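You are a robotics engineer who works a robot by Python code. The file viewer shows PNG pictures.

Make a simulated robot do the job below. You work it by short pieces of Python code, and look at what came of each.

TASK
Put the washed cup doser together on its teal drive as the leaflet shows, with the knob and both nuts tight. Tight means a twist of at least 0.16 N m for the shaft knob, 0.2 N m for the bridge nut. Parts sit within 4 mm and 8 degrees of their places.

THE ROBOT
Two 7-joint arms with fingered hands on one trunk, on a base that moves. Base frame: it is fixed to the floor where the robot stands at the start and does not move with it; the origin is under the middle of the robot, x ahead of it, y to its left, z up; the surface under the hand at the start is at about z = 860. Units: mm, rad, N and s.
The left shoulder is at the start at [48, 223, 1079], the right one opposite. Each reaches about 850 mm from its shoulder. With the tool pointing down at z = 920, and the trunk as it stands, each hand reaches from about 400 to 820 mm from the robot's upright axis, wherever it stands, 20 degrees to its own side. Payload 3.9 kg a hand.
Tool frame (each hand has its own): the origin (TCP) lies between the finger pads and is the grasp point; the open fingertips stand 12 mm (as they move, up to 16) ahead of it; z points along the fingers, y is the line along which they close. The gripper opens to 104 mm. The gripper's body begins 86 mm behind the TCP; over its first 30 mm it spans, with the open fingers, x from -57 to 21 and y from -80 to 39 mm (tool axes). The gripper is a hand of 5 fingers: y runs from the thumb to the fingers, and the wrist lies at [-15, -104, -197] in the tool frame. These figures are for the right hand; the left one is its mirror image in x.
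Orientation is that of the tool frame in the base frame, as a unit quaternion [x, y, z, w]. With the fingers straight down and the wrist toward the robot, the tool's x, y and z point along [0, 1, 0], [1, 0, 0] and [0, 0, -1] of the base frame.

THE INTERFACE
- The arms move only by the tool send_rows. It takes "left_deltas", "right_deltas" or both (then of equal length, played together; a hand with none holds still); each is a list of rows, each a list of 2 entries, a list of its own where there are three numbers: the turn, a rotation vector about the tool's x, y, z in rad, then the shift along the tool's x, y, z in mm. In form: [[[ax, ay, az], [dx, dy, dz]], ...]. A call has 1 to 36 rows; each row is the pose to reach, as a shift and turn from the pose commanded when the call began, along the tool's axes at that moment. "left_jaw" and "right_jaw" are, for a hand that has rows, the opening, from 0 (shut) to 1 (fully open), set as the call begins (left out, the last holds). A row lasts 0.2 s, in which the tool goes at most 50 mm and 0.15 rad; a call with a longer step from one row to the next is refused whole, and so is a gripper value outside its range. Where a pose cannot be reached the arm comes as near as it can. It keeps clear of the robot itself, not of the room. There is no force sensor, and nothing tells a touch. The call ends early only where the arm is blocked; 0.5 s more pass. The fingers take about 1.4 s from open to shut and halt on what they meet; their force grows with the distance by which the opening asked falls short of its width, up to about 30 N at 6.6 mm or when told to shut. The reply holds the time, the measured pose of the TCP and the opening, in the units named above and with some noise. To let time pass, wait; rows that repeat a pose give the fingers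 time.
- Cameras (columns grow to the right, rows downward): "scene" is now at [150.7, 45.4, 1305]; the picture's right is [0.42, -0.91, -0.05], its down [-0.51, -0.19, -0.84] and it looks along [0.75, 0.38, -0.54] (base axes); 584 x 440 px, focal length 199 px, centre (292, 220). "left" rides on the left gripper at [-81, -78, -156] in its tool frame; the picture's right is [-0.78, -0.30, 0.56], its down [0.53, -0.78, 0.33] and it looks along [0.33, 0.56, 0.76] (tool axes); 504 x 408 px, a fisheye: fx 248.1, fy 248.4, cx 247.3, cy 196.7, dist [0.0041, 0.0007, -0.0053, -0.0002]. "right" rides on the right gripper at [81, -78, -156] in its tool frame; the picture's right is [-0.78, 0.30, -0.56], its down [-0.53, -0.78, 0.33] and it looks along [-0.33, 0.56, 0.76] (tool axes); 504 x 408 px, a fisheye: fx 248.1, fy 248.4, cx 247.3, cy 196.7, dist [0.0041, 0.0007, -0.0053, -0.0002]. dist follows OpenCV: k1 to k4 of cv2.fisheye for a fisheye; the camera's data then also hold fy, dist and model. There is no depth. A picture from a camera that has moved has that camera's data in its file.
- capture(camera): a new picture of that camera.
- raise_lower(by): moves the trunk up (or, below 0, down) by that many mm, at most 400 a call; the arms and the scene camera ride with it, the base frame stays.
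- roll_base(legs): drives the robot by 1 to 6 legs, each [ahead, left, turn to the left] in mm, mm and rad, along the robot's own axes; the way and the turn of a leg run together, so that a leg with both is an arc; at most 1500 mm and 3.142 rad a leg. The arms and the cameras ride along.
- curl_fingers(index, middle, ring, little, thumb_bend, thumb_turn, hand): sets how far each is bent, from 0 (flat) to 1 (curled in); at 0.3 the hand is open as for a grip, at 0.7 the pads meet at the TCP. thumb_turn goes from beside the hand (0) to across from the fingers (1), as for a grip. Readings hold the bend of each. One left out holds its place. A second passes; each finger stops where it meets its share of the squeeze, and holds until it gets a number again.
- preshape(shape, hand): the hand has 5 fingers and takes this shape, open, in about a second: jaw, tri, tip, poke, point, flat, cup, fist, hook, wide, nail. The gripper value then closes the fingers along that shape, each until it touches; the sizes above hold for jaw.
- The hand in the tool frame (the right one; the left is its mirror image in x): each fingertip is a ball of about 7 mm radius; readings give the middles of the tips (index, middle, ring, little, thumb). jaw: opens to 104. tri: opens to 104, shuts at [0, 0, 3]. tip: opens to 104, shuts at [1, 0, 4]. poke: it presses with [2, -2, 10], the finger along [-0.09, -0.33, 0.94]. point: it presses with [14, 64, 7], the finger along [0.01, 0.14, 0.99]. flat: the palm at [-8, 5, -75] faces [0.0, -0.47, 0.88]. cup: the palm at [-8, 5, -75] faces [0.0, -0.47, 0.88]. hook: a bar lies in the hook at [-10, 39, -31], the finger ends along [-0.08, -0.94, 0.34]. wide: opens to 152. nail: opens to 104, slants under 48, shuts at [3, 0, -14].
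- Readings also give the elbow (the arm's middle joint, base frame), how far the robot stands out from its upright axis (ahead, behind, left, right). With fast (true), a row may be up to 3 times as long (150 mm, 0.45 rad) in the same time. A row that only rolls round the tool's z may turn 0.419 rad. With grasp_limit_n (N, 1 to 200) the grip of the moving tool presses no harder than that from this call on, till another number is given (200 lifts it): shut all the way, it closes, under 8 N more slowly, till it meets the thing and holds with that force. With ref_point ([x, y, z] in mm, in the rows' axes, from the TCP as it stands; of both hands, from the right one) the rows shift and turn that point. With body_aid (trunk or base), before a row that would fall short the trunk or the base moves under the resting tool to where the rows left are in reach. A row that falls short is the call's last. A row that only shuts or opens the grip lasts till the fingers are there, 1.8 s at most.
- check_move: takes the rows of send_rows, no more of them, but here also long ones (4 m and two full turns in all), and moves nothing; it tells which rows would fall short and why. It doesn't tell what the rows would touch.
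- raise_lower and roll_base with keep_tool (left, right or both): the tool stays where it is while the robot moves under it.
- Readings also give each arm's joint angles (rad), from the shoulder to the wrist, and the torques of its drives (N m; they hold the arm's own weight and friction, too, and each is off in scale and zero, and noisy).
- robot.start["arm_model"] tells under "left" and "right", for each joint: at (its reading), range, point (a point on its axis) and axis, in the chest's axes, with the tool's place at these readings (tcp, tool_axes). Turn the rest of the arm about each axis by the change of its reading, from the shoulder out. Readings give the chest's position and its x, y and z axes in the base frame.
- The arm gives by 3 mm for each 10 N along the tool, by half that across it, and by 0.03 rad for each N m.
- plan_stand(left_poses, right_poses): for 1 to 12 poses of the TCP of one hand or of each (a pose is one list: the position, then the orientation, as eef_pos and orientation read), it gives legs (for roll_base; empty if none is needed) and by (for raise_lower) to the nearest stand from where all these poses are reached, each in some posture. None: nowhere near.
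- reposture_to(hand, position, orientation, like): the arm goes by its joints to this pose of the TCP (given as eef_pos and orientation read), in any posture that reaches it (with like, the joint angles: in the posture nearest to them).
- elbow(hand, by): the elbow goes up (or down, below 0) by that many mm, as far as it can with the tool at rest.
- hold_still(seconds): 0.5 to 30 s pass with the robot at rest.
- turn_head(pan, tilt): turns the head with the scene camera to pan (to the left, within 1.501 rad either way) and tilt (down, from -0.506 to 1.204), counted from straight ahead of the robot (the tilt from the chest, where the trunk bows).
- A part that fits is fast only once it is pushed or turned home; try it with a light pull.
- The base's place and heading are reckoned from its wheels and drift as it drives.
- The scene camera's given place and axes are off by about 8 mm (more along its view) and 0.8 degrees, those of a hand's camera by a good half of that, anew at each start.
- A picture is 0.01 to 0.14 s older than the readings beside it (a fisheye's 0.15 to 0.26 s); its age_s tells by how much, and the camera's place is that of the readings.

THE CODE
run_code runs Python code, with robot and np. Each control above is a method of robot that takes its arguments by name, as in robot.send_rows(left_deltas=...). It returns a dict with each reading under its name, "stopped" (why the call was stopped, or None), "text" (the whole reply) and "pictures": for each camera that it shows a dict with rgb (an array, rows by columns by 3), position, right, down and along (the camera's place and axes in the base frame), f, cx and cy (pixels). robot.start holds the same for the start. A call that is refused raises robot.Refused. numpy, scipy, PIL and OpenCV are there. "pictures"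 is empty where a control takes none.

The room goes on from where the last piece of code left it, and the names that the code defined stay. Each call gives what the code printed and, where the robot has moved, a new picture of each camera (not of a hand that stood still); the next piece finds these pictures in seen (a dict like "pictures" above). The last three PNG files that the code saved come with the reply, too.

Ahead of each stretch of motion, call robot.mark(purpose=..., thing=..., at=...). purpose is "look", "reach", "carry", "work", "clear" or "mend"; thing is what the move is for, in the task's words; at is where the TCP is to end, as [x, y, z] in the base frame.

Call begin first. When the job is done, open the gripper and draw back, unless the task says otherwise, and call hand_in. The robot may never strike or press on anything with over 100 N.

Request:
begin()

```text
The code runs in /workdir/runs/start0.
clock: 0.0
left_eef_pos: [317.0, 368.4, 1247.2]
left_orientation: [0.707, 0.707, 0.0, 0.001]
left_finger_gap: 103.4
left_shape: jaw
left_bend: [0.3, 0.3, 0.3, 0.3, 0.3, 0.97]
left_fingertips: [[-6.3, 58.0, 3.1], [11.0, 59.6, 4.3], [27.8, 60.0, 0.6], [42.7, 57.1, -18.4], [0.3, -58.7, 2.0]]
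left_joint angles: [0.456, 2.126, 0.557, 1.763, 2.119, -1.63, 0.45]
left_joint torques: [3.61, 6.53, 5.78, -3.75, -0.41, 0.87, 0.02]
left_elbow: [7.5, 495.7, 1257.8]
right_eef_pos: [429.7, 77.6, 1165.2]
right_orientation: [0.707, 0.707, -0.001, 0.0]
right_finger_gap: 103.7
right_shape: jaw
right_bend: [0.3, 0.3, 0.3, 0.3, 0.3, 0.97]
right_fingertips: [[6.6, 57.7, 3.1], [-10.8, 58.7, 3.9], [-28.4, 58.8, -0.1], [-43.5, 57.0, -19.0], [0.1, -58.6, 1.6]]
right_joint angles: [2.396, 0.087, -1.438, 1.499, -1.531, 1.71, -1.724]
right_joint torques: [10.92, 4.08, 3.58, -5.08, -0.77, 0.0, 0.21]
right_elbow: [297.7, -231.1, 1289.5]
trunk travel left (down, up): [-200.0, 191.0]
robot x, y, heading: [0.2, -3.1, 0.001]
stands out: [505.0, 415.0, 576.0, 289.0]
chest position: [7.8, 2.2, 1082.4]
chest axes: [[0.9913, -0.0003, -0.1316], [0.0, 1.0, -0.002], [0.1316, 0.002, 0.9913]]
head pan, tilt: [0.436, 0.452]
at 0 s; pictures: scene, right, left
```

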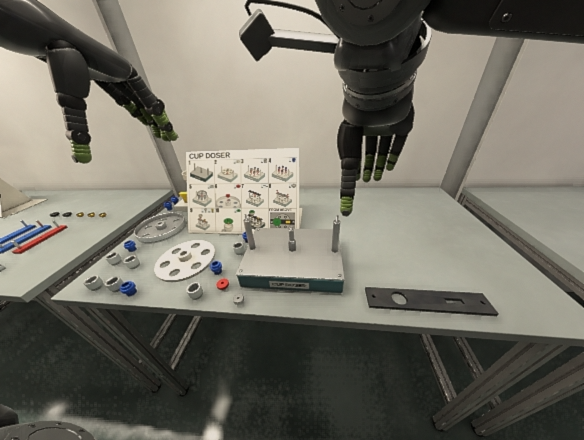

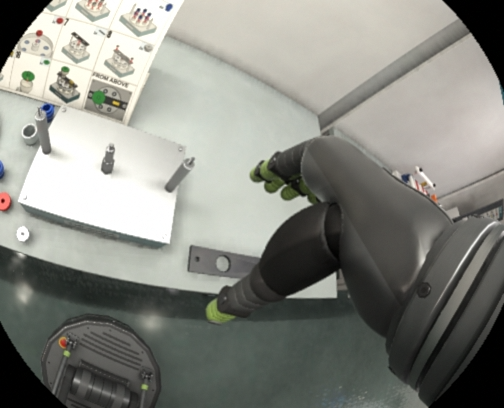

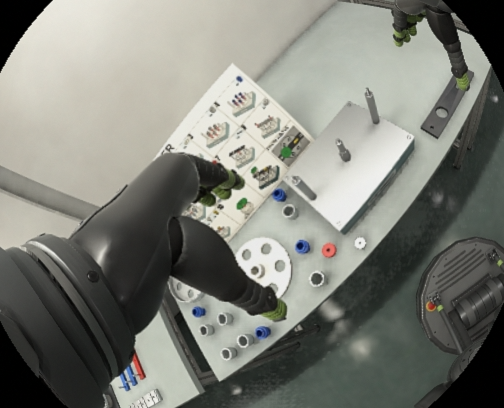

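```python
from PIL import Image
import cv2, json
print(robot.start.keys())
P=robot.start['pictures']
for k,v in P.items():
    print(k,{a:(b if a!='rgb' else b.shape) for a,b in v.items()})
def crop(img,box,s,name):
    im=Image.fromarray(img).crop(box)
    im=im.resize((int(im.width*s),int(im.height*s)),Image.LANCZOS); im.save(name)
crop(P['scene']['rgb'],(175,140,315,245),8,'a.png')
crop(P['scene']['rgb'],(60,180,360,320),4,'b.png')
crop(P['right']['rgb'],(0,0,190,140),6,'c.png')
print(robot.start['arm_model'])
```

```text
dict_keys(['stopped', 'text', 'clock', 'left_eef_pos', 'left_orientation', 'left_finger_gap', 'left_shape', 'left_bend', 'left_fingertips', 'left_joint angles', 'left_joint torques', 'left_elbow', 'right_eef_pos', 'right_orientation', 'right_finger_gap', 'right_shape', 'right_bend', 'right_fingertips', 'right_joint angles', 'right_joint torques', 'right_elbow', 'trunk travel left (down, up)', 'robot x, y, heading', 'stands out', 'chest position', 'chest axes', 'head pan, tilt', 'pictures', 'arm_model'])
scene {'position': array([ 150.7,   45.4, 1305. ]), 'right': array([ 0.4187, -0.9065, -0.0538]), 'down': array([-0.5106, -0.186 , -0.8395]), 'along': array([ 0.751 ,  0.3789, -0.5408]), 'f': 199.1, 'cx': 292.0, 'cy': 220.0, 'age_s': 0.085, 'rgb': (440, 584, 3)}
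right {'position': array([ 350.7,  159.8, 1323.6]), 'right': array([ 0.2961, -0.7767,  0.5559]), 'down': array([-0.7773, -0.5342, -0.3322]), 'along': array([ 0.5549, -0.3338, -0.762 ]), 'f': 248.1, 'cx': 247.3, 'cy': 196.7, 'fy': 248.4, 'dist': array([ 0.0041,  0.0007, -0.0053, -0.0002]), 'model': 'fisheye', 'age_s': 0.203, 'rgb': (408, 504, 3)}
left {'position': array([ 238.7,  285.8, 1402.6]), 'right': array([-0.2967, -0.7767, -0.5556]), 'down': array([-0.7768,  0.5347, -0.3328]), 'along': array([ 0.5556,  0.3329, -0.7619]), 'f': 248.1, 'cx': 247.3, 'cy': 196.7, 'fy': 248.4, 'dist': array([ 0.0041,  0.0007, -0.0053, -0.0002]), 'model': 'fisheye', 'age_s': 0.155, 'rgb': (408, 504, 3)}
{'left': {'at': [0.45518, 2.12581, 0.55659, 1.76226, 2.11813, -1.62944, 0.45047], 'range': [[-1.15192, 2.96706], [-0.40143, 2.56563], [-2.56563, 2.56563], [0.03491, 2.51327], [-2.86234, 2.86234], [-2.00713, 2.00713], [-3.00197, 3.00197]], 'point': [[39.5, 151.4, 0.9], [39.5, 220.9, 1.0], [16.7, 304.3, 47.7], [-25.2, 493.4, 172.1], [30.3, 466.8, 249.4], [153.5, 377.1, 387.5], [192.1, 377.2, 348.4]], 'axis': [[0.0003, -1.0, -0.002], [0.898, -0.0006, 0.4399], [0.2321, -0.8489, -0.4749], [0.7918, 0.4485, -0.4147], [-0.5989, 0.4362, -0.6717], [-0.3093, -0.8996, -0.3084], [-0.7023, -0.0025, 0.7119]], 'slides': [False, False, False, False, False, False, False], 'tcp': [283.1, 362.7, 205.8], 'tool_axes': [[-0.0006, 1.0, 0.0029], [0.9912, 0.0002, 0.1325], [0.1325, 0.003, -0.9912]]}, 'right': {'at': [2.39686, 0.08762, -1.4378, 1.49906, -1.53083, 1.71025, -1.72369], 'range': [[-1.15192, 2.96706], [-0.40143, 2.56563], [-2.56563, 2.56563], [0.03491, 2.51327], [-2.86234, 2.86234], [-2.00713, 2.00713], [-3.00197, 3.00197]], 'point': [[39.6, -155.7, 0.3], [39.6, -225.2, 0.1], [106.0, -234.0, 72.1], [260.0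, -234.6, 243.2], [274.4, -143.1, 277.7], [276.3, 58.0, 320.4], [314.9, 58.2, 281.2]], 'axis': [[0.0003, -1.0, -0.002], [0.7354, 0.0015, -0.6776], [0.675, -0.0888, 0.7325], [-0.7368, -0.1337, 0.6628], [0.0094, 0.9781, 0.2077], [-0.705, 0.1538, -0.6923], [0.701, 0.0027, -0.7132]], 'slides': [False, False, False, False, False, False, False], 'tcp': [405.6, 73.7, 138.5], 'tool_axes': [[-0.0008, 1.0, 0.003], [0.9914, 0.0004, 0.1306], [0.1306, 0.0031, -0.9914]]}}
at 0 s; pictures: a.png, b.png, c.png
```

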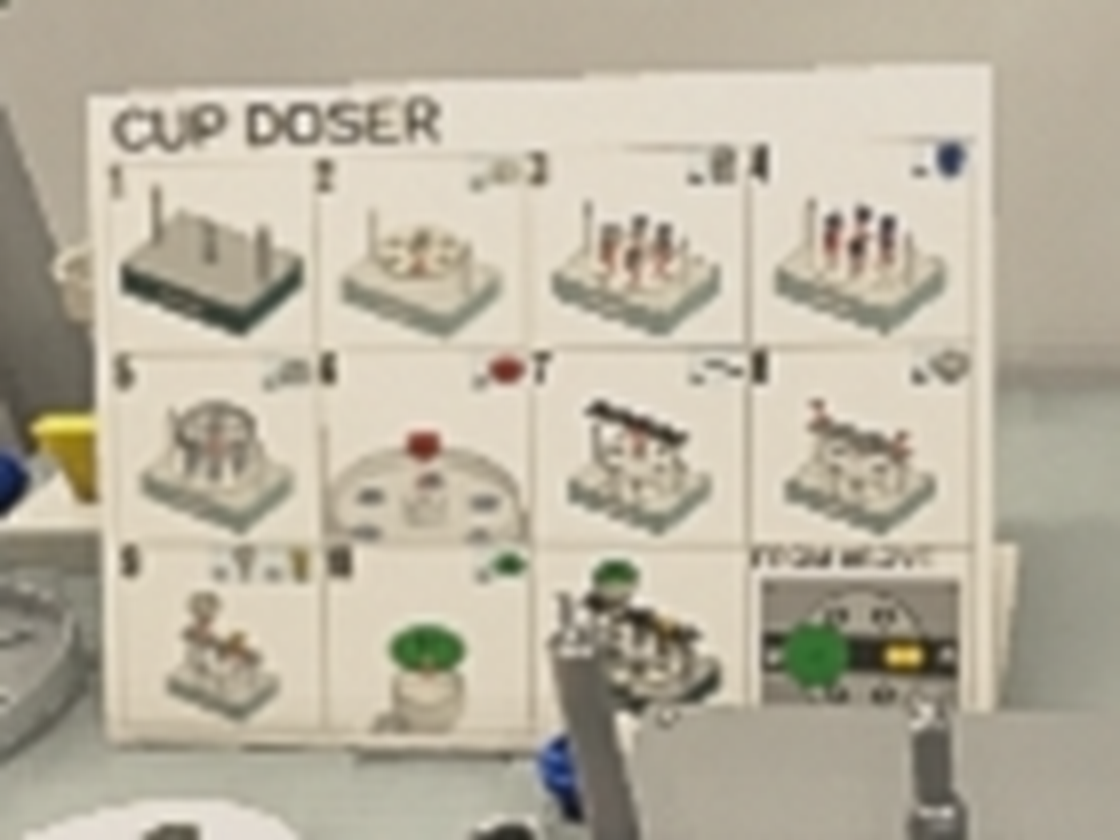

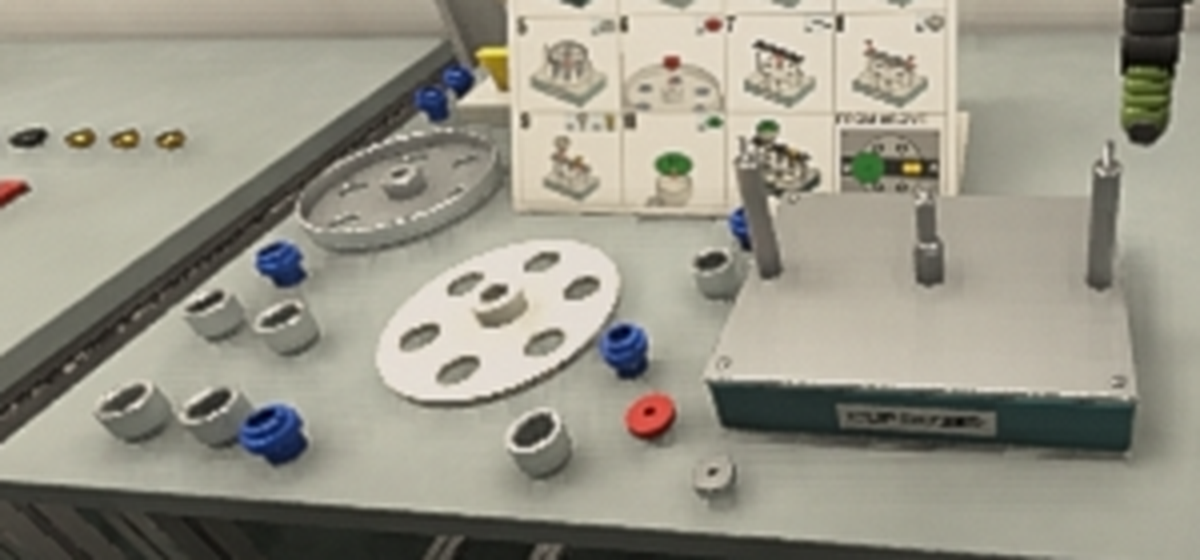

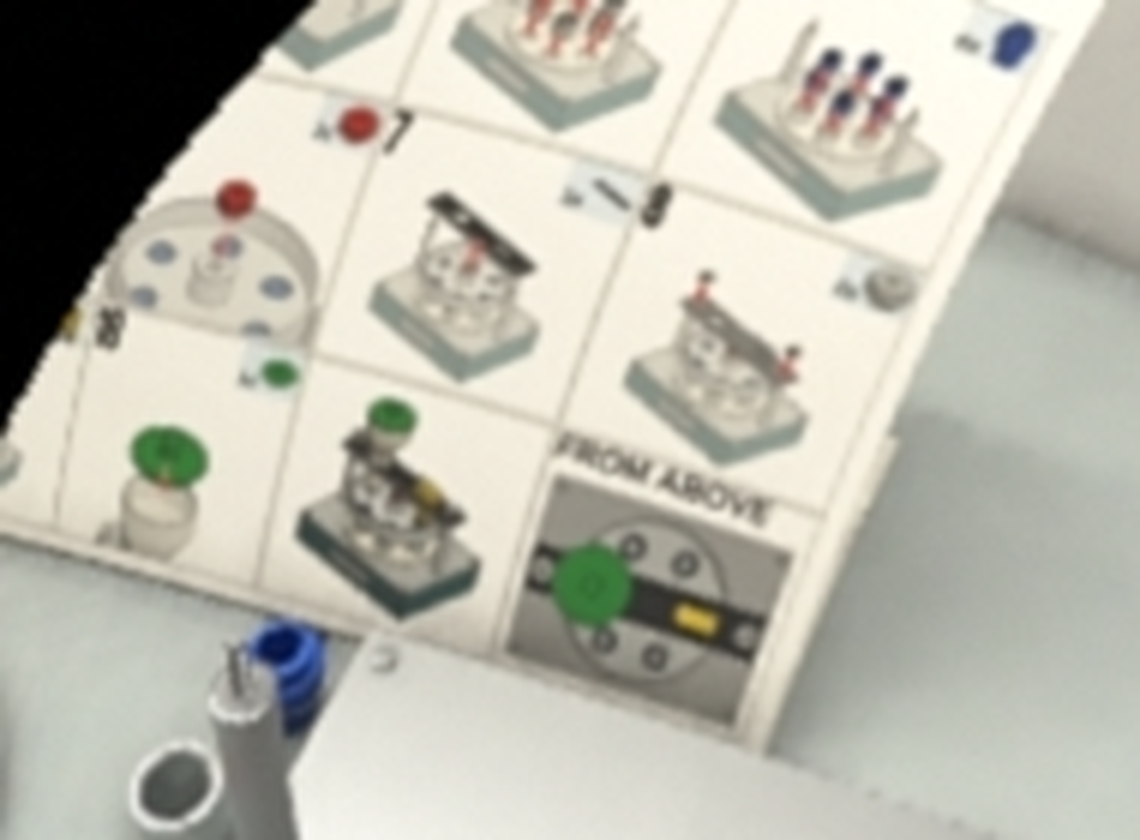

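```python
crop(P['left']['rgb'],(170,50,330,230),6,'a.png')
crop(P['left']['rgb'],(150,170,400,390),5,'b.png')
crop(P['scene']['rgb'],(120,170,220,250),10,'c.png')
```

```text
at 0 s; pictures: a.png, b.png, c.png
```

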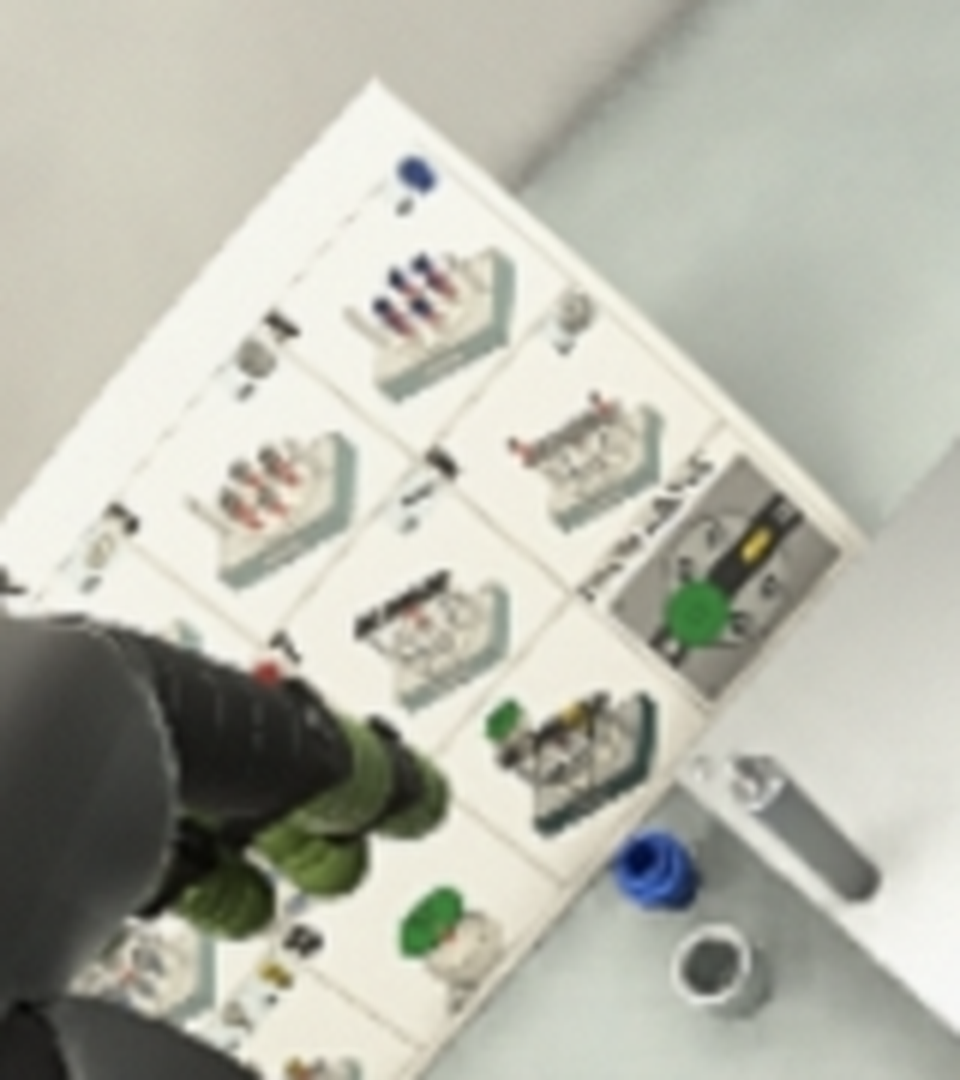

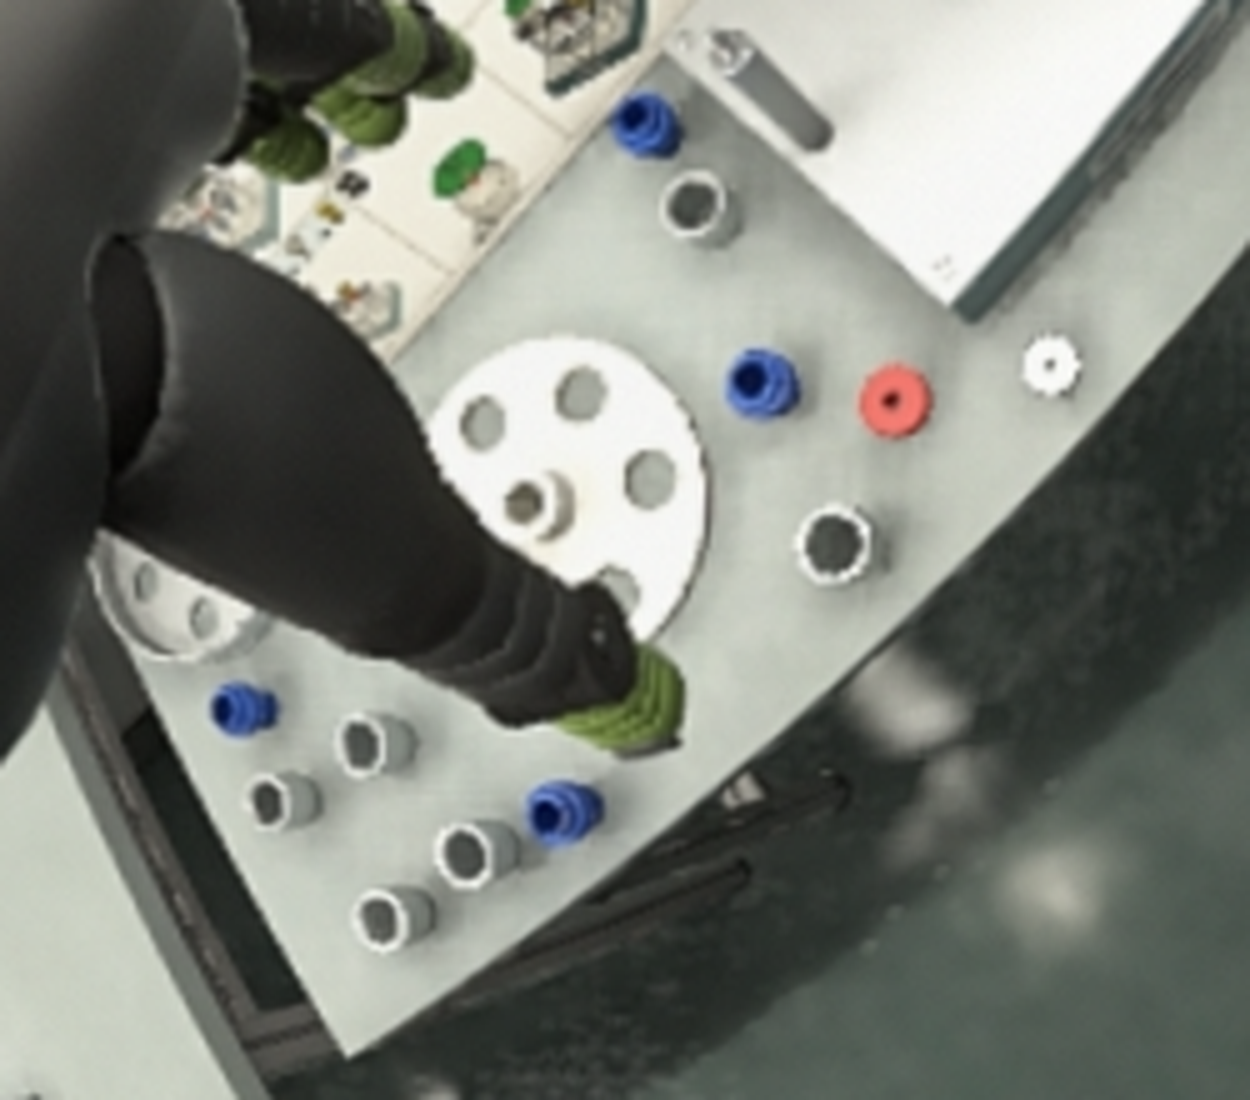

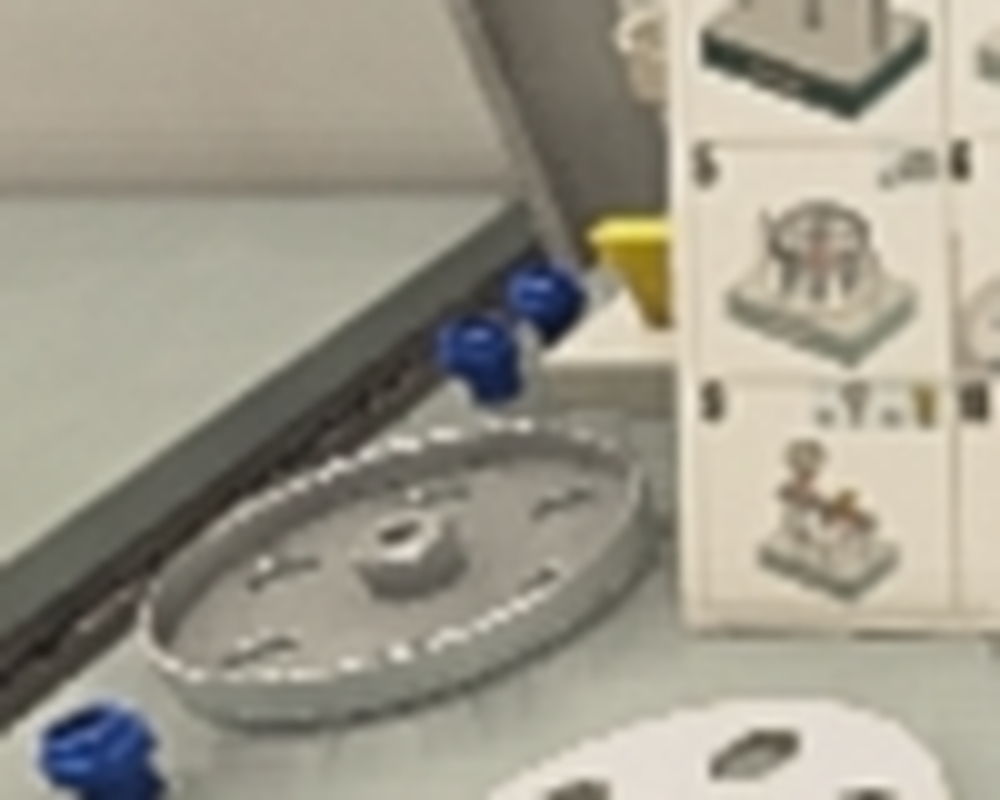

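```python
from scipy.spatial.transform import Rotation as Rot
def ray(c,u,v):
    if c.get('model')=='fisheye':
        x=(u-c['cx'])/c['f']; y=(v-c['cy'])/c['fy']
        td=np.hypot(x,y); k=c['dist']; t=td
        for _ in range(10):
            t=td/(1+k[0]*t**2+k[1]*t**4+k[2]*t**6+k[3]*t**8)
        s=np.sin(t)/max(td,1e-9)
        d=np.array([x*s,y*s,np.cos(t)])
    else:
        d=np.array([(u-c['cx'])/c['f'],(v-c['cy'])/c['f'],1.0])
    w=d[0]*np.array(c['right'])+d[1]*np.array(c['down'])+d[2]*np.array(c['along'])
    return w/np.linalg.norm(w)
def proj(c,p):
    p=np.atleast_2d(np.array(p,float))-c['position']
    x=p@c['right'];y=p@c['down'];z=p@c['along']
    if c.get('model')=='fisheye':
        r=np.hypot(x,y); t=np.arctan2(r,z); k=c['dist']
        td=t*(1+k[0]*t**2+k[1]*t**4+k[2]*t**6+k[3]*t**8)
        o=np.stack([c['cx']+c['f']*td*x/np.maximum(r,1e-9),c['cy']+c['fy']*td*y/np.maximum(r,1e-9)],1)
    else:
        o=np.stack([c['cx']+c['f']*x/z,c['cy']+c['f']*y/z],1)
    return o if len(o)>1 else o[0]
def onz(c,u,v,z):
    d=ray(c,u,v); p=np.array(c['position']); return p+d*(z-p[2])/d[2]
def tri(obs):
    A=np.zeros((3,3));b=np.zeros(3)
    for c,u,v in obs:
        d=ray(c,u,v);M=np.eye(3)-np.outer(d,d);A+=M;b+=M@c['position']
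    p=np.linalg.solve(A,b)
    return p,[np.round(proj(c,p)-[u,v],1) for c,u,v in obs]
np.set_printoptions(precision=2,suppress=True,linewidth=160)
S,L,R=P['scene'],P['left'],P['right']
def b_s(x,y): return (S,60+x/4-0.5,180+y/4-0.5)
def b_l(x,y): return (L,150+x/5-0.5,170+y/5-0.5)
print('red',tri([b_s(651,411),b_l(892,401),(R,3,201)]))
print('nut',tri([b_s(713,472),b_l(1050,365),(R,22.5,233.5)]))
print('hub',tri([b_s(495,292),b_l(524,500)]))
print('gray1',tri([b_s(535,430),b_l(833,543)]))
print('gray2',tri([b_s(712,261),b_l(693,205),(R,29,131)]))
print('g3',tri([b_s(125,398),b_l(380,918)]))
print('g4',tri([b_s(210,403),b_l(466,853)]))
print('g5',tri([b_s(206,299),b_l(267,803)]))
print('g6',tri([b_s(280,313),b_l(360,743)]))
print('b1',tri([b_s(622,335),b_l(750,381)]))
print('b2',tri([b_s(266,418),b_l(548,817)]))
print('b3',tri([b_s(276,250),b_l(229,709)]))
print('postL',tri([b_s(745,140),(L,294,177),(R,39,108)]))
print('postR',tri([b_s(1111,143),(L,366.5,88),(R,193,158)]))
print('shaft',tri([b_s(924,190),(L,337,139),(R,112,144)]))
print('corner FL',tri([b_s(707,378),b_l(950,305),(R,18,202)]))
print('corner FR',tri([b_s(1135,392),(L,414,137),(R,169,243)]))
for n,uv in dict(leafBL=(188.5,232.5),tray=(160,226),bl1=(168,209),bl2=(174,203),tabFL=(51,299),tabFR=(600,345),tabBL=(173,190),bridge1=(366,290),bridge2=(498,314)).items():
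    print(n,onz(S,*uv,860))
```

```text
red (array([375.74, 374.94, 902.79]), [array([-1.4,  0.6]), array([ 0.6, -0.9]), array([ 0.7, -1. ])])
nut (array([355.39, 310.48, 900.76]), [array([-1.7,  0.6]), array([ 0.6, -0.9]), array([ 1. , -0.8])])
hub (array([409.88, 543.85, 921.91]), [array([-0.,  0.]), array([-0. , -0.1])])
gray1 (array([331.86, 421.32, 914.35]), [array([-0.4,  0.3]), array([-0. , -0.5])])
gray2 (array([495.23, 412.98, 922.26]), [array([-0.9,  0.6]), array([ 0.2, -1. ]), array([ 0.3, -0.5])])
g3 (array([246.01, 696.95, 917.83]), [array([ 1.4, -0.5]), array([-0.,  1.])])
g4 (array([265.17, 635.03, 919.15]), [array([ 1. , -0.4]), array([-0. ,  0.8])])
g5 (array([319.58, 738.74, 927.83]), [array([ 0.7, -0.2]), array([-0. ,  0.6])])
g6 (array([332.4 , 670.11, 926.37]), [array([ 0.6, -0.2]), array([-0. ,  0.6])])
b1 (array([410.66, 423.94, 919.71]), [array([-0.7,  0.5]), array([-0.1, -1.1])])
b2 (array([270.44, 585.95, 919.84]), [array([ 0.1, -0. ]), array([-0. ,  0.1])])
b3 (array([374.09, 745.16, 930.84]), [array([ 0.3, -0.1]), array([-0. ,  0.3])])
postL (array([ 478.26,  343.34, 1052.81]), [array([-1.7,  1.1]), array([-0.8, -3.1]), array([0.3, 1.2])])
postR (array([ 554.  ,  133.74, 1047.89]), [array([-2.3,  2. ]), array([-0.3, -3.1]), array([1.1, 0.3])])
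shaft (array([ 519.6 ,  241.16, 1012.94]), [array([-1.3,  1. ]), array([-0.6, -2.1]), array([0.6, 0.8])])
corner FL (array([388.16, 331.5 , 938.73]), [array([-1.8,  0.6]), array([ 0.4, -1.1]), array([ 1.3, -0.5])])
corner FR (array([468.19,  91.24, 939.55]), [array([-2.5,  2.3]), array([ 0.5, -3.4]), array([ 0.1, -0.8])])
leafBL [545.14 705.15 860.  ]
tray [534.95 862.77 860.  ]
bl1 [651.24 966.22 860.  ]
bl2 [706.85 993.99 860.  ]
tabFL [173.58 817.   860.  ]
tabFR [ 567.5  -395.39  860.  ]
tabBL [ 823.39 1150.16  860.  ]
bridge1 [528.71  33.23 860.  ]
bridge2 [ 573.44 -244.52  860.  ]
at 0 s; pictures: none, as the robot has not moved
```

```python
from scipy.optimize import least_squares
AM=robot.start['arm_model']
def rodr(a,t):
    a=np.asarray(a,float);a=a/np.linalg.norm(a)
    K=np.array([[0,-a[2],a[1]],[a[2],0,-a[0]],[-a[1],a[0],0]])
    return np.eye(3)+np.sin(t)*K+(1-np.cos(t))*K@K
def fk(h,q,full=False):
    m=AM[h];Rm=np.eye(3);t=np.zeros(3);pts=[];axs=[]
    for i in range(7):
        p=np.array(m['point'][i]);a=np.array(m['axis'][i])
        pts.append(Rm@p+t);axs.append(Rm@a)
        Ri=rodr(a,q[i]-m['at'][i]);ti=p-Ri@p
        t=Rm@ti+t;Rm=Rm@Ri
    pos=Rm@np.array(m['tcp'])+t;Rt=Rm@np.array(m['tool_axes']).T
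    return (pos,Rt,np.array(pts),np.array(axs)) if full else (pos,Rt)
def ik(h,p,Rt,q0,it=60,margin=0.03):
    q=np.array(q0,float);rg=np.array(AM[h]['range']);lo=rg[:,0]+margin;hi=rg[:,1]-margin
    for _ in range(it):
        pos,Rc,pts,axs=fk(h,q,True)
        e=np.r_[(p-pos)/300,Rot.from_matrix(Rt@Rc.T).as_rotvec()]
        if np.linalg.norm(e)<1e-3: break
        J=np.vstack([np.cross(axs,pos-pts).T/300,axs.T])
        w=np.ones(7)
        for k in range(3):
            Jw=J*w
            dq=w*(Jw.T@np.linalg.solve(Jw@Jw.T+1e-3*np.eye(6),e))
            bad=((q<=lo)&(dq<0))|((q>=hi)&(dq>0))
            if not bad.any():break
            w[bad]=0
        n=np.abs(dq).max()
        if n>0.3:dq*=0.3/n
        q=np.clip(q+dq,lo,hi)
    return q,np.linalg.norm(e)
def Rdown(yaw):
    c,s=np.cos(yaw),np.sin(yaw)
    return np.array([[-s,c,0],[c,s,0],[0,0,-1]]).T
st=robot.start
CP=np.array(st['chest position']);CR=np.array(st['chest axes']).T
for h in('left','right'):
    p,Rt=fk(h,st[h+'_joint angles']);print(CR@p+CP,st[h+'_eef_pos'])
def yawrange(h,p,dz=0,q0=None):
    p=np.array(p,float)-[0,0,dz]
    pc=CR.T@(p-CP)
    q0=st[h+'_joint angles'] if q0 is None else q0
    y0=np.arctan2(p[1]-(223 if h=='left' else -223),p[0])
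    q,e=ik(h,pc,CR.T@Rdown(y0),q0,200)
    if e>5e-3:return None
    out=[]
    for sg in(-1,1):
        qq=q.copy();y=y0
        while abs(y-y0)<4:
            qn,e=ik(h,pc,CR.T@Rdown(y+sg*0.1),qq)
            if e>5e-3:break
            y+=sg*0.1;qq=qn
        out.append(round(np.degrees(y)))
    return out,q
for dz in(0,150):
  for p in [(420,-166,980),(520,-166,980),(450,0,980),(450,100,980),(300,370,890),(320,100,890),(400,370,890),(630,420,890),(730,420,890),(835,480,890),(780,400,890)]:
    print(dz,p,yawrange('left',p,dz))
```

```text
[ 315.1   364.93 1248.51] [317.0, 368.4, 1247.2]
[ 428.12   76.27 1165.7 ] [429.7, 77.6, 1165.2]
0 (420, -166, 980) None
0 (520, -166, 980) None
0 (450, 0, 980) None
0 (450, 100, 980) ([-124, 13], array([-0.55,  2.54,  0.9 ,  2.16,  1.47, -0.86,  1.29]))
0 (300, 370, 890) None
0 (320, 100, 890) None
0 (400, 370, 890) ([-209, 123], array([ 0.29,  1.4 , -0.04,  2.35,  0.96, -1.49,  1.11]))
0 (630, 420, 890) ([-51, 80], array([-0.8 ,  2.36,  0.49,  1.38,  1.63, -0.62,  0.88]))
0 (730, 420, 890) None
0 (835, 480, 890) None
0 (780, 400, 890) None
150 (420, -166, 980) None
150 (520, -166, 980) None
150 (450, 0, 980) None
150 (450, 100, 980) ([-107, -4], array([-1.  ,  2.54,  0.88,  2.21,  0.85, -0.92,  1.65]))
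150 (300, 370, 890) None
150 (320, 100, 890) None
150 (400, 370, 890) ([-209, 118], array([-0.04,  0.93, -0.01,  2.24,  0.45, -1.38,  0.88]))
150 (630, 420, 890) ([0, 29], array([-1.12,  2.48,  0.37,  1.27,  1.35, -0.31,  1.3 ]))
150 (730, 420, 890) None
150 (835, 480, 890) None
150 (780, 400, 890) None
at 0 s; pictures: none, as the robot has not moved
```

```python
rng=np.random.default_rng(0)
def ik_all(h,p,Rt,n=12,dz=0):
    pc=CR.T@(np.array(p,float)-[0,0,dz]-CP);rg=np.array(AM[h]['range']);out=[]
    for i in range(n):
        q0=rng.uniform(rg[:,0],rg[:,1])*0.7
        q,e=ik(h,pc,CR.T@Rt,q0,80)
        if e<3e-3:out.append(q)
    return out
import time;t0=time.time()
for dz in(0,150):
  for p in [(420,-166,980),(520,-166,980),(450,0,980),(550,0,980),(450,100,980),(300,370,890),(320,100,890),(400,370,890),(630,420,890),(730,420,890),(780,400,890)]:
    s=''
    for y in range(-150,121,30):
        s+=' %4d'%y if ik_all('left',p,Rdown(np.radians(y)),4,dz) else '    .'
    print(dz,p,s)
print(time.time()-t0)
```

```text
0 (420, -166, 980)  -150 -120  -90  -60  -30    0   30    .    .    .
0 (520, -166, 980)     . -120  -90  -60  -30    0    .    .    .    .
0 (450, 0, 980)     . -120  -90  -60  -30    0   30   60   90  120
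0 (550, 0, 980)     . -120  -90    .  -30    0   30   60   90    .
0 (450, 100, 980)  -150 -120  -90  -60  -30    0    .    .    .  120
0 (300, 370, 890)  -150 -120  -90  -60  -30    .    .    .   90  120
0 (320, 100, 890)     . -120  -90    .    .    .    .    .   90  120
0 (400, 370, 890)  -150 -120  -90  -60  -30    0   30   60   90    .
0 (630, 420, 890)     .    .    .  -60  -30    0   30   60   90  120
0 (730, 420, 890)     .    .    .    .    .    0   30   60    .    .
0 (780, 400, 890)     .    .    .    .    .    .    .    .    .    .
150 (420, -166, 980)  -150 -120  -90  -60  -30    0   30    .    .    .
150 (520, -166, 980)     . -120  -90  -60  -30    0   30    .    .    .
150 (450, 0, 980)  -150 -120  -90  -60  -30    0   30   60    .  120
150 (550, 0, 980)  -150 -120  -90    .  -30    0   30   60   90    .
150 (450, 100, 980)  -150 -120  -90  -60  -30    0   30    .    .    .
150 (300, 370, 890)  -150 -120  -90  -60  -30    0    .   60   90  120
150 (320, 100, 890)  -150 -120  -90  -60  -30    0   30   60   90  120
150 (400, 370, 890)  -150 -120  -90  -60  -30    0   30   60   90  120
150 (630, 420, 890)     .    .    .    .  -30    0   30   60   90    .
150 (730, 420, 890)     .    .    .    .    .    0   30    .    .    .
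150 (780, 400, 890)     .    .    .    .    .    .    .    .    .    .
70.41786432266235
at 0 s; pictures: none, as the robot has not moved
```

```python
import copy
SHOTS=[]   # all pictures with the readings
def keep(r,tag):
    global cur
    if 'left_eef_pos' in r: cur=r
    for k,c in r.get('pictures',{}).items():
        d=dict(c);d['cam']=k;d['tag']=tag;d['stand']=STAND
        for h in('left','right'):
            d[h+'_p']=np.array(cur[h+'_eef_pos']);d[h+'_R']=Rot.from_quat(cur[h+'_orientation']).as_matrix();d[h+'_tips']=np.array(cur[h+'_fingertips'])
        SHOTS.append(d)
    return r
STAND=0;keep(robot.start,'start')
th=0.32;tgt=np.array([-6,212.])
v=rodr([0,0,1],-th/2)[:2,:2]@tgt/(np.sin(th/2)/(th/2))
robot.mark(purpose='reach',thing='lower plate',at=[410,544,1100])
r=robot.roll_base(legs=[[float(v[0]),float(v[1]),th]]);STAND=1;keep(r,'standA')
print(r['text'])
```

```text
clock: 2.5
left_eef_pos: [180.1, 653.4, 1247.1]
left_orientation: [0.589, 0.808, 0.0, 0.001]
left_finger_gap: 103.4
left_shape: jaw
left_bend: [0.3, 0.3, 0.3, 0.3, 0.3, 0.97]
left_fingertips: [[-6.3, 58.0, 3.1], [11.0, 59.6, 4.3], [27.8, 60.0, 0.6], [42.7, 57.1, -18.4], [0.3, -58.7, 2.0]]
left_joint angles: [0.456, 2.126, 0.557, 1.763, 2.119, -1.628, 0.452]
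left_joint torques: [3.36, 6.31, 5.74, -3.51, -0.51, 0.83, -0.01]
left_elbow: [-156.4, 684.4, 1257.7]
right_eef_pos: [377.2, 412.9, 1167.0]
right_orientation: [0.588, 0.808, -0.002, 0.0]
right_finger_gap: 103.7
right_shape: jaw
right_bend: [0.3, 0.3, 0.3, 0.3, 0.3, 0.97]
right_fingertips: [[6.6, 57.7, 3.1], [-10.8, 58.7, 3.9], [-28.4, 58.8, -0.1], [-43.5, 57.0, -19.0], [0.1, -58.6, 1.6]]
right_joint angles: [2.398, 0.089, -1.438, 1.499, -1.531, 1.71, -1.724]
right_joint torques: [10.56, 3.37, 3.63, -5.18, -0.75, -0.08, 0.22]
right_elbow: [347.6, 76.7, 1290.8]
trunk travel left (down, up): [-200.0, 191.0]
robot x, y, heading: [-4.3, 209.3, 0.312]
stands out: [505.0, 415.0, 576.0, 290.0]
chest position: [1.2, 212.4, 1083.5]
chest axes: [[0.9432, 0.305, -0.1316], [-0.3079, 0.9514, -0.0015], [0.1247, 0.0419, 0.9913]]
head pan, tilt: [0.436, 0.452]
at 2 s; pictures: scene, right, left
```

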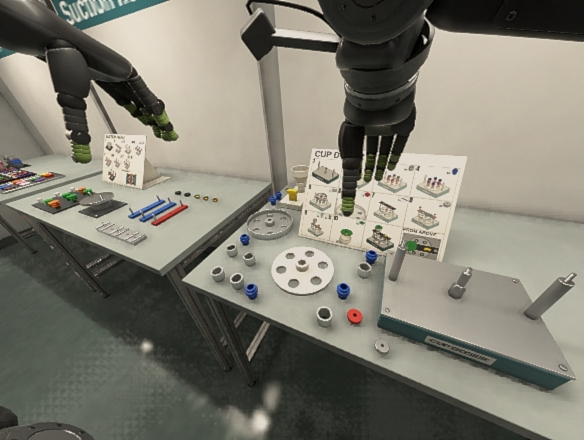

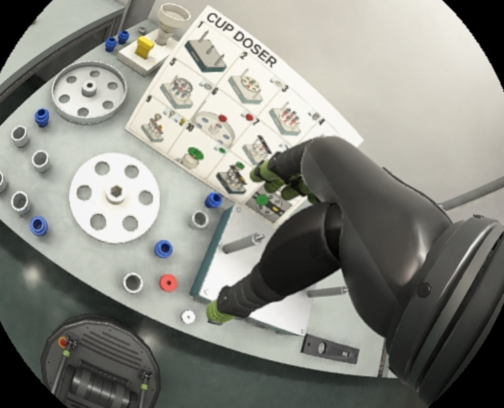

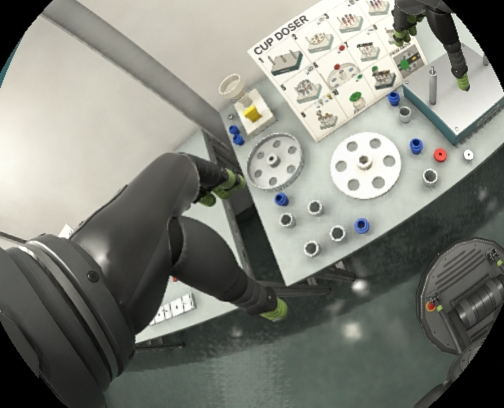

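```python
S1,L1,R1=[[s for s in SHOTS if s['tag']=='standA' and s['cam']==k][0] for k in('scene','left','right')]
crop(R1['rgb'],(40,0,220,135),7,'a.png')
crop(L1['rgb'],(205,60,345,200),8,'b.png')
crop(R1['rgb'],(120,0,340,230),5,'c.png')
```

```text
Traceback (most recent call last):
  File "code7", line 2, in <module>
    S1,L1,R1=[[s for s in SHOTS if s['tag']=='standA' and s['cam']==k][0] for k in('scene','left','right')]
              ~~~~~~~~~~~~~~~~~~~~~~~~~~~~~~~~~~~~~~~~~~~~~~~~~~~~~~~~^^^
IndexError: list index out of range
at 2 s; pictures: none, as the robot has not moved
```

```python
print(r['pictures'].keys(),seen.keys())
def keepseen(tag):
    keep({'pictures':seen},tag)
def shot(tag,cam):
    return [s for s in SHOTS if s['tag']==tag and s['cam']==cam][-1]
keepseen('standA')
S1,L1,R1=[shot('standA',k) for k in('scene','left','right')]
crop(R1['rgb'],(40,0,220,135),7,'a.png')
crop(L1['rgb'],(205,60,345,200),8,'b.png')
crop(R1['rgb'],(120,0,340,230),5,'c.png')
```

```text
dict_keys([]) dict_keys(['scene', 'right', 'left'])
at 2 s; pictures: a.png, b.png, c.png
```

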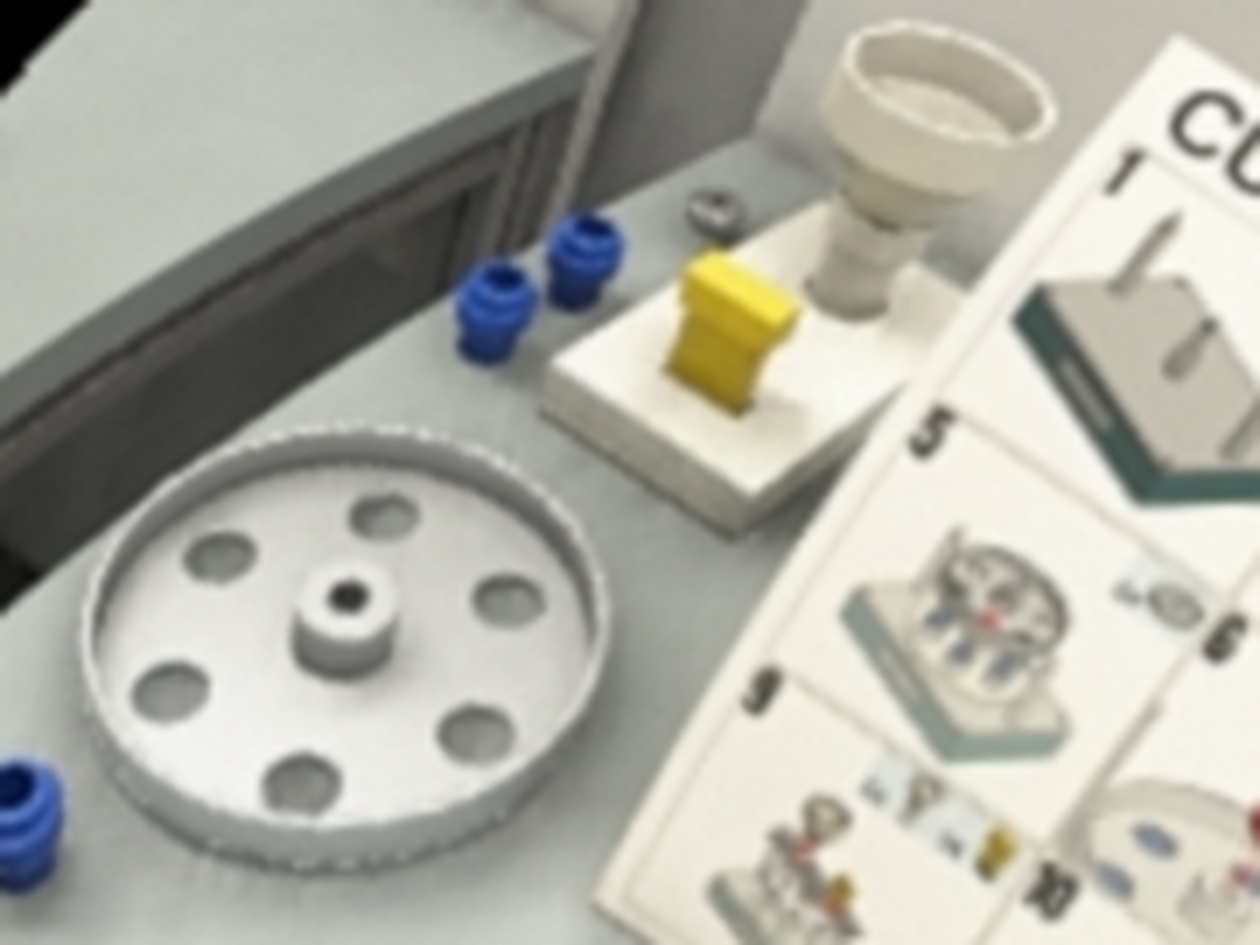

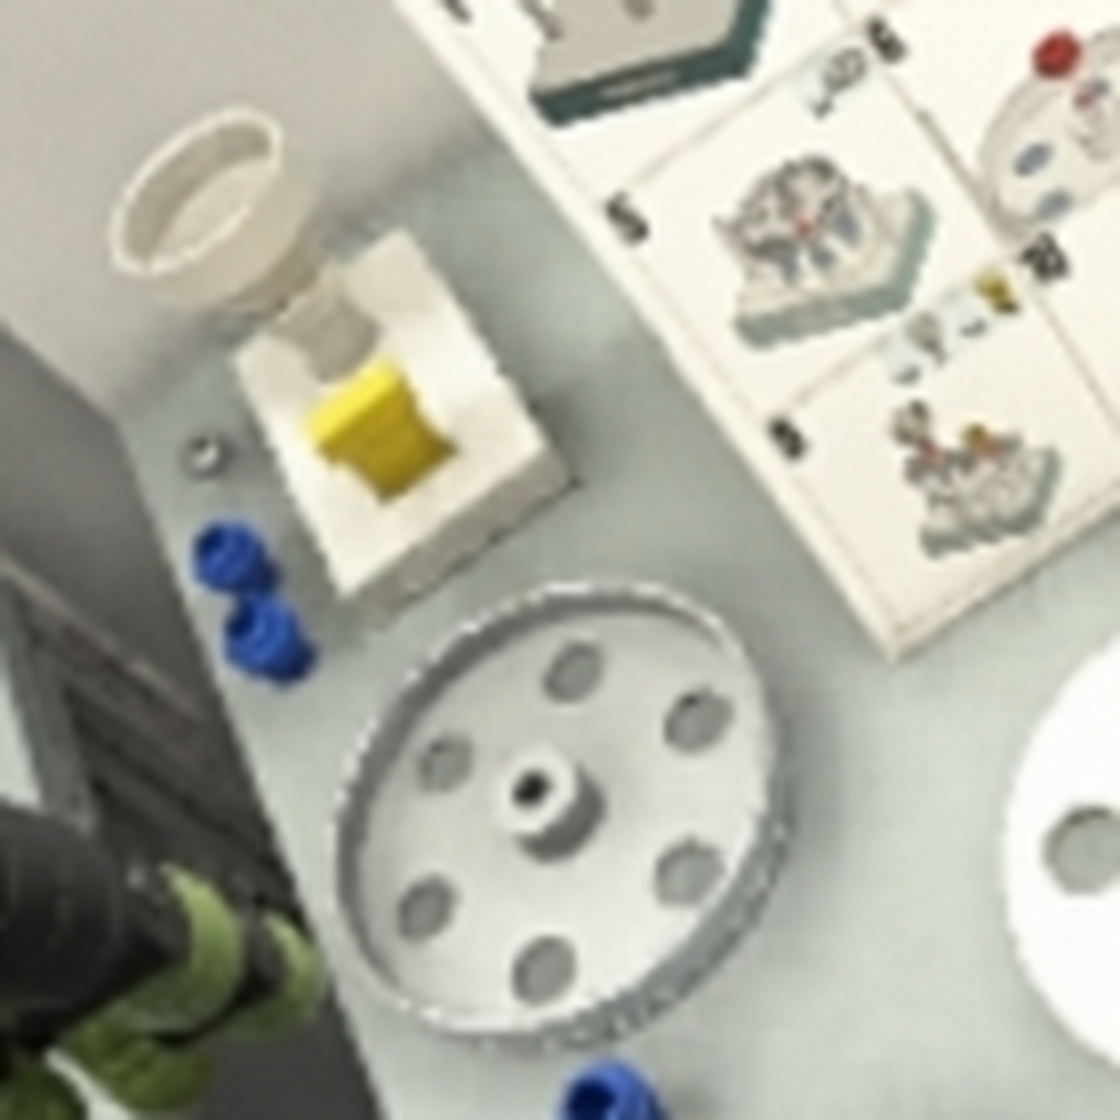

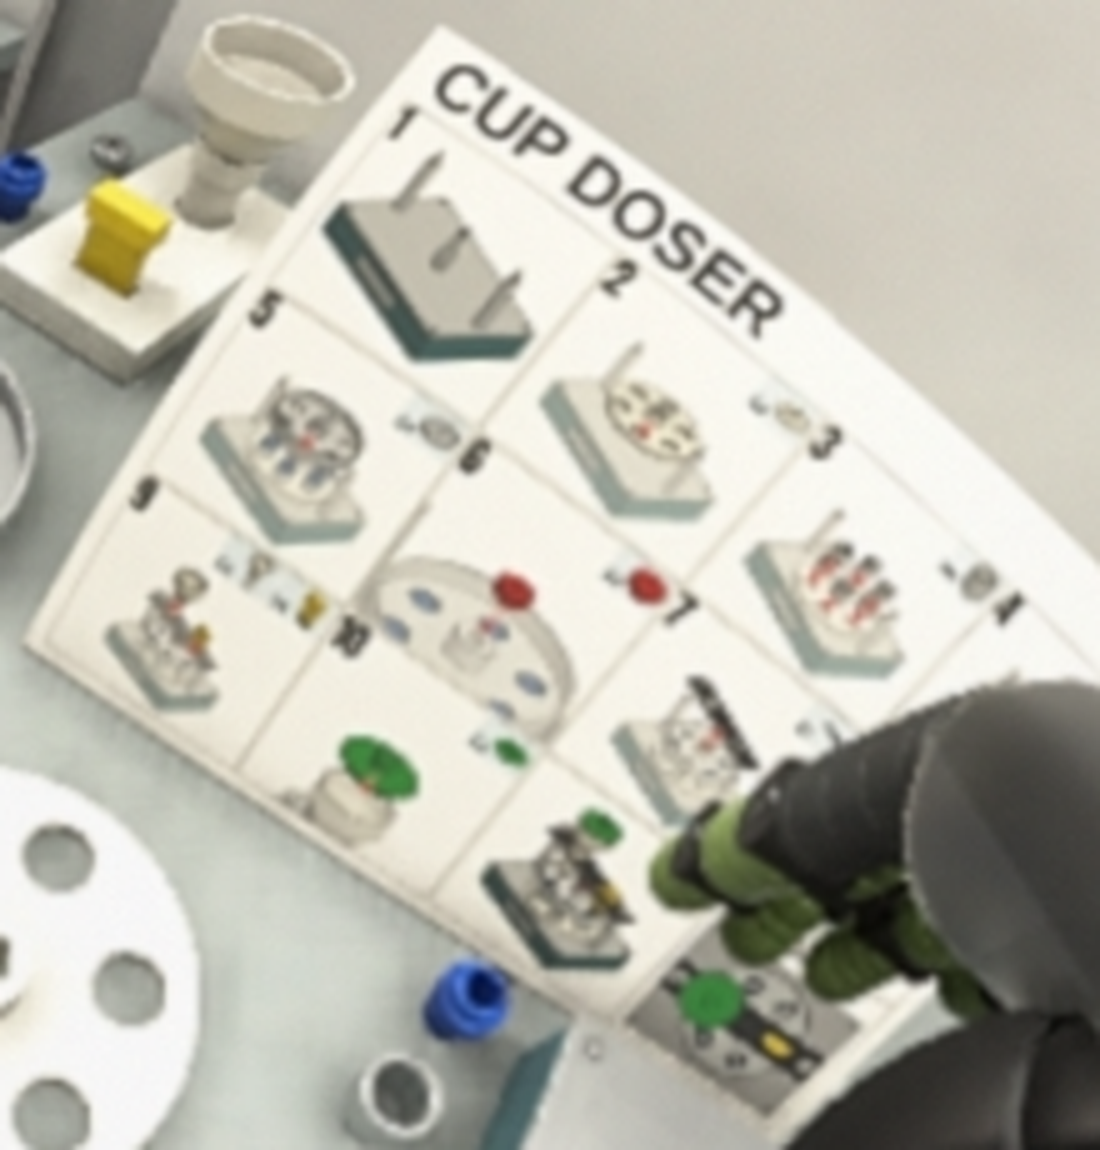

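```python
from PIL import ImageDraw
def zoom(c,box,s,name,pts=None,curves=None,grid=10,gamma=1.0):
    rgb=c['rgb'] if isinstance(c,dict) else c
    if gamma!=1: rgb=(255*(np.asarray(rgb,float)/255)**gamma)
    box=[int(round(b)) for b in box]
    im=Image.fromarray(np.clip(rgb,0,255).astype(np.uint8)).crop(box);im=im.resize((im.width*s,im.height*s),Image.BICUBIC)
    d=ImageDraw.Draw(im)
    T=lambda u,v:((u-box[0]+0.5)*s,(v-box[1]+0.5)*s)
    if grid:
        for u in range((box[0]//grid+1)*grid,box[2],grid):
            x=T(u,0)[0];d.line([x,0,x,6],fill=(255,0,0));d.text((x+2,6),str(u),fill=(255,0,0))
        for v in range((box[1]//grid+1)*grid,box[3],grid):
            y=T(0,v)[1];d.line([0,y,6,y],fill=(255,0,0));d.text((8,y-5),str(v),fill=(255,0,0))
    if pts is not None:
        for u,v in np.atleast_2d(pts):
            x,y=T(u,v);d.line([x-4,y,x+4,y],fill=(255,0,255));d.line([x,y-4,x,y+4],fill=(255,0,255))
    if curves is not None:
        cols=[(255,0,0),(0,160,0),(255,0,255),(255,140,0),(0,200,255)]
        for i,cv in enumerate(curves):
            d.line([T(*p) for p in cv],fill=cols[i%5])
    if name: im.save(name)
    return im
zoom(R1,(0,110,230,335),5,'a.png')
zoom(L1,(265,80,490,270),5,'b.png')
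zoom(S1,(200,200,420,365),5,'c.png')
```

```text
at 2 s; pictures: a.png, b.png, c.png
```

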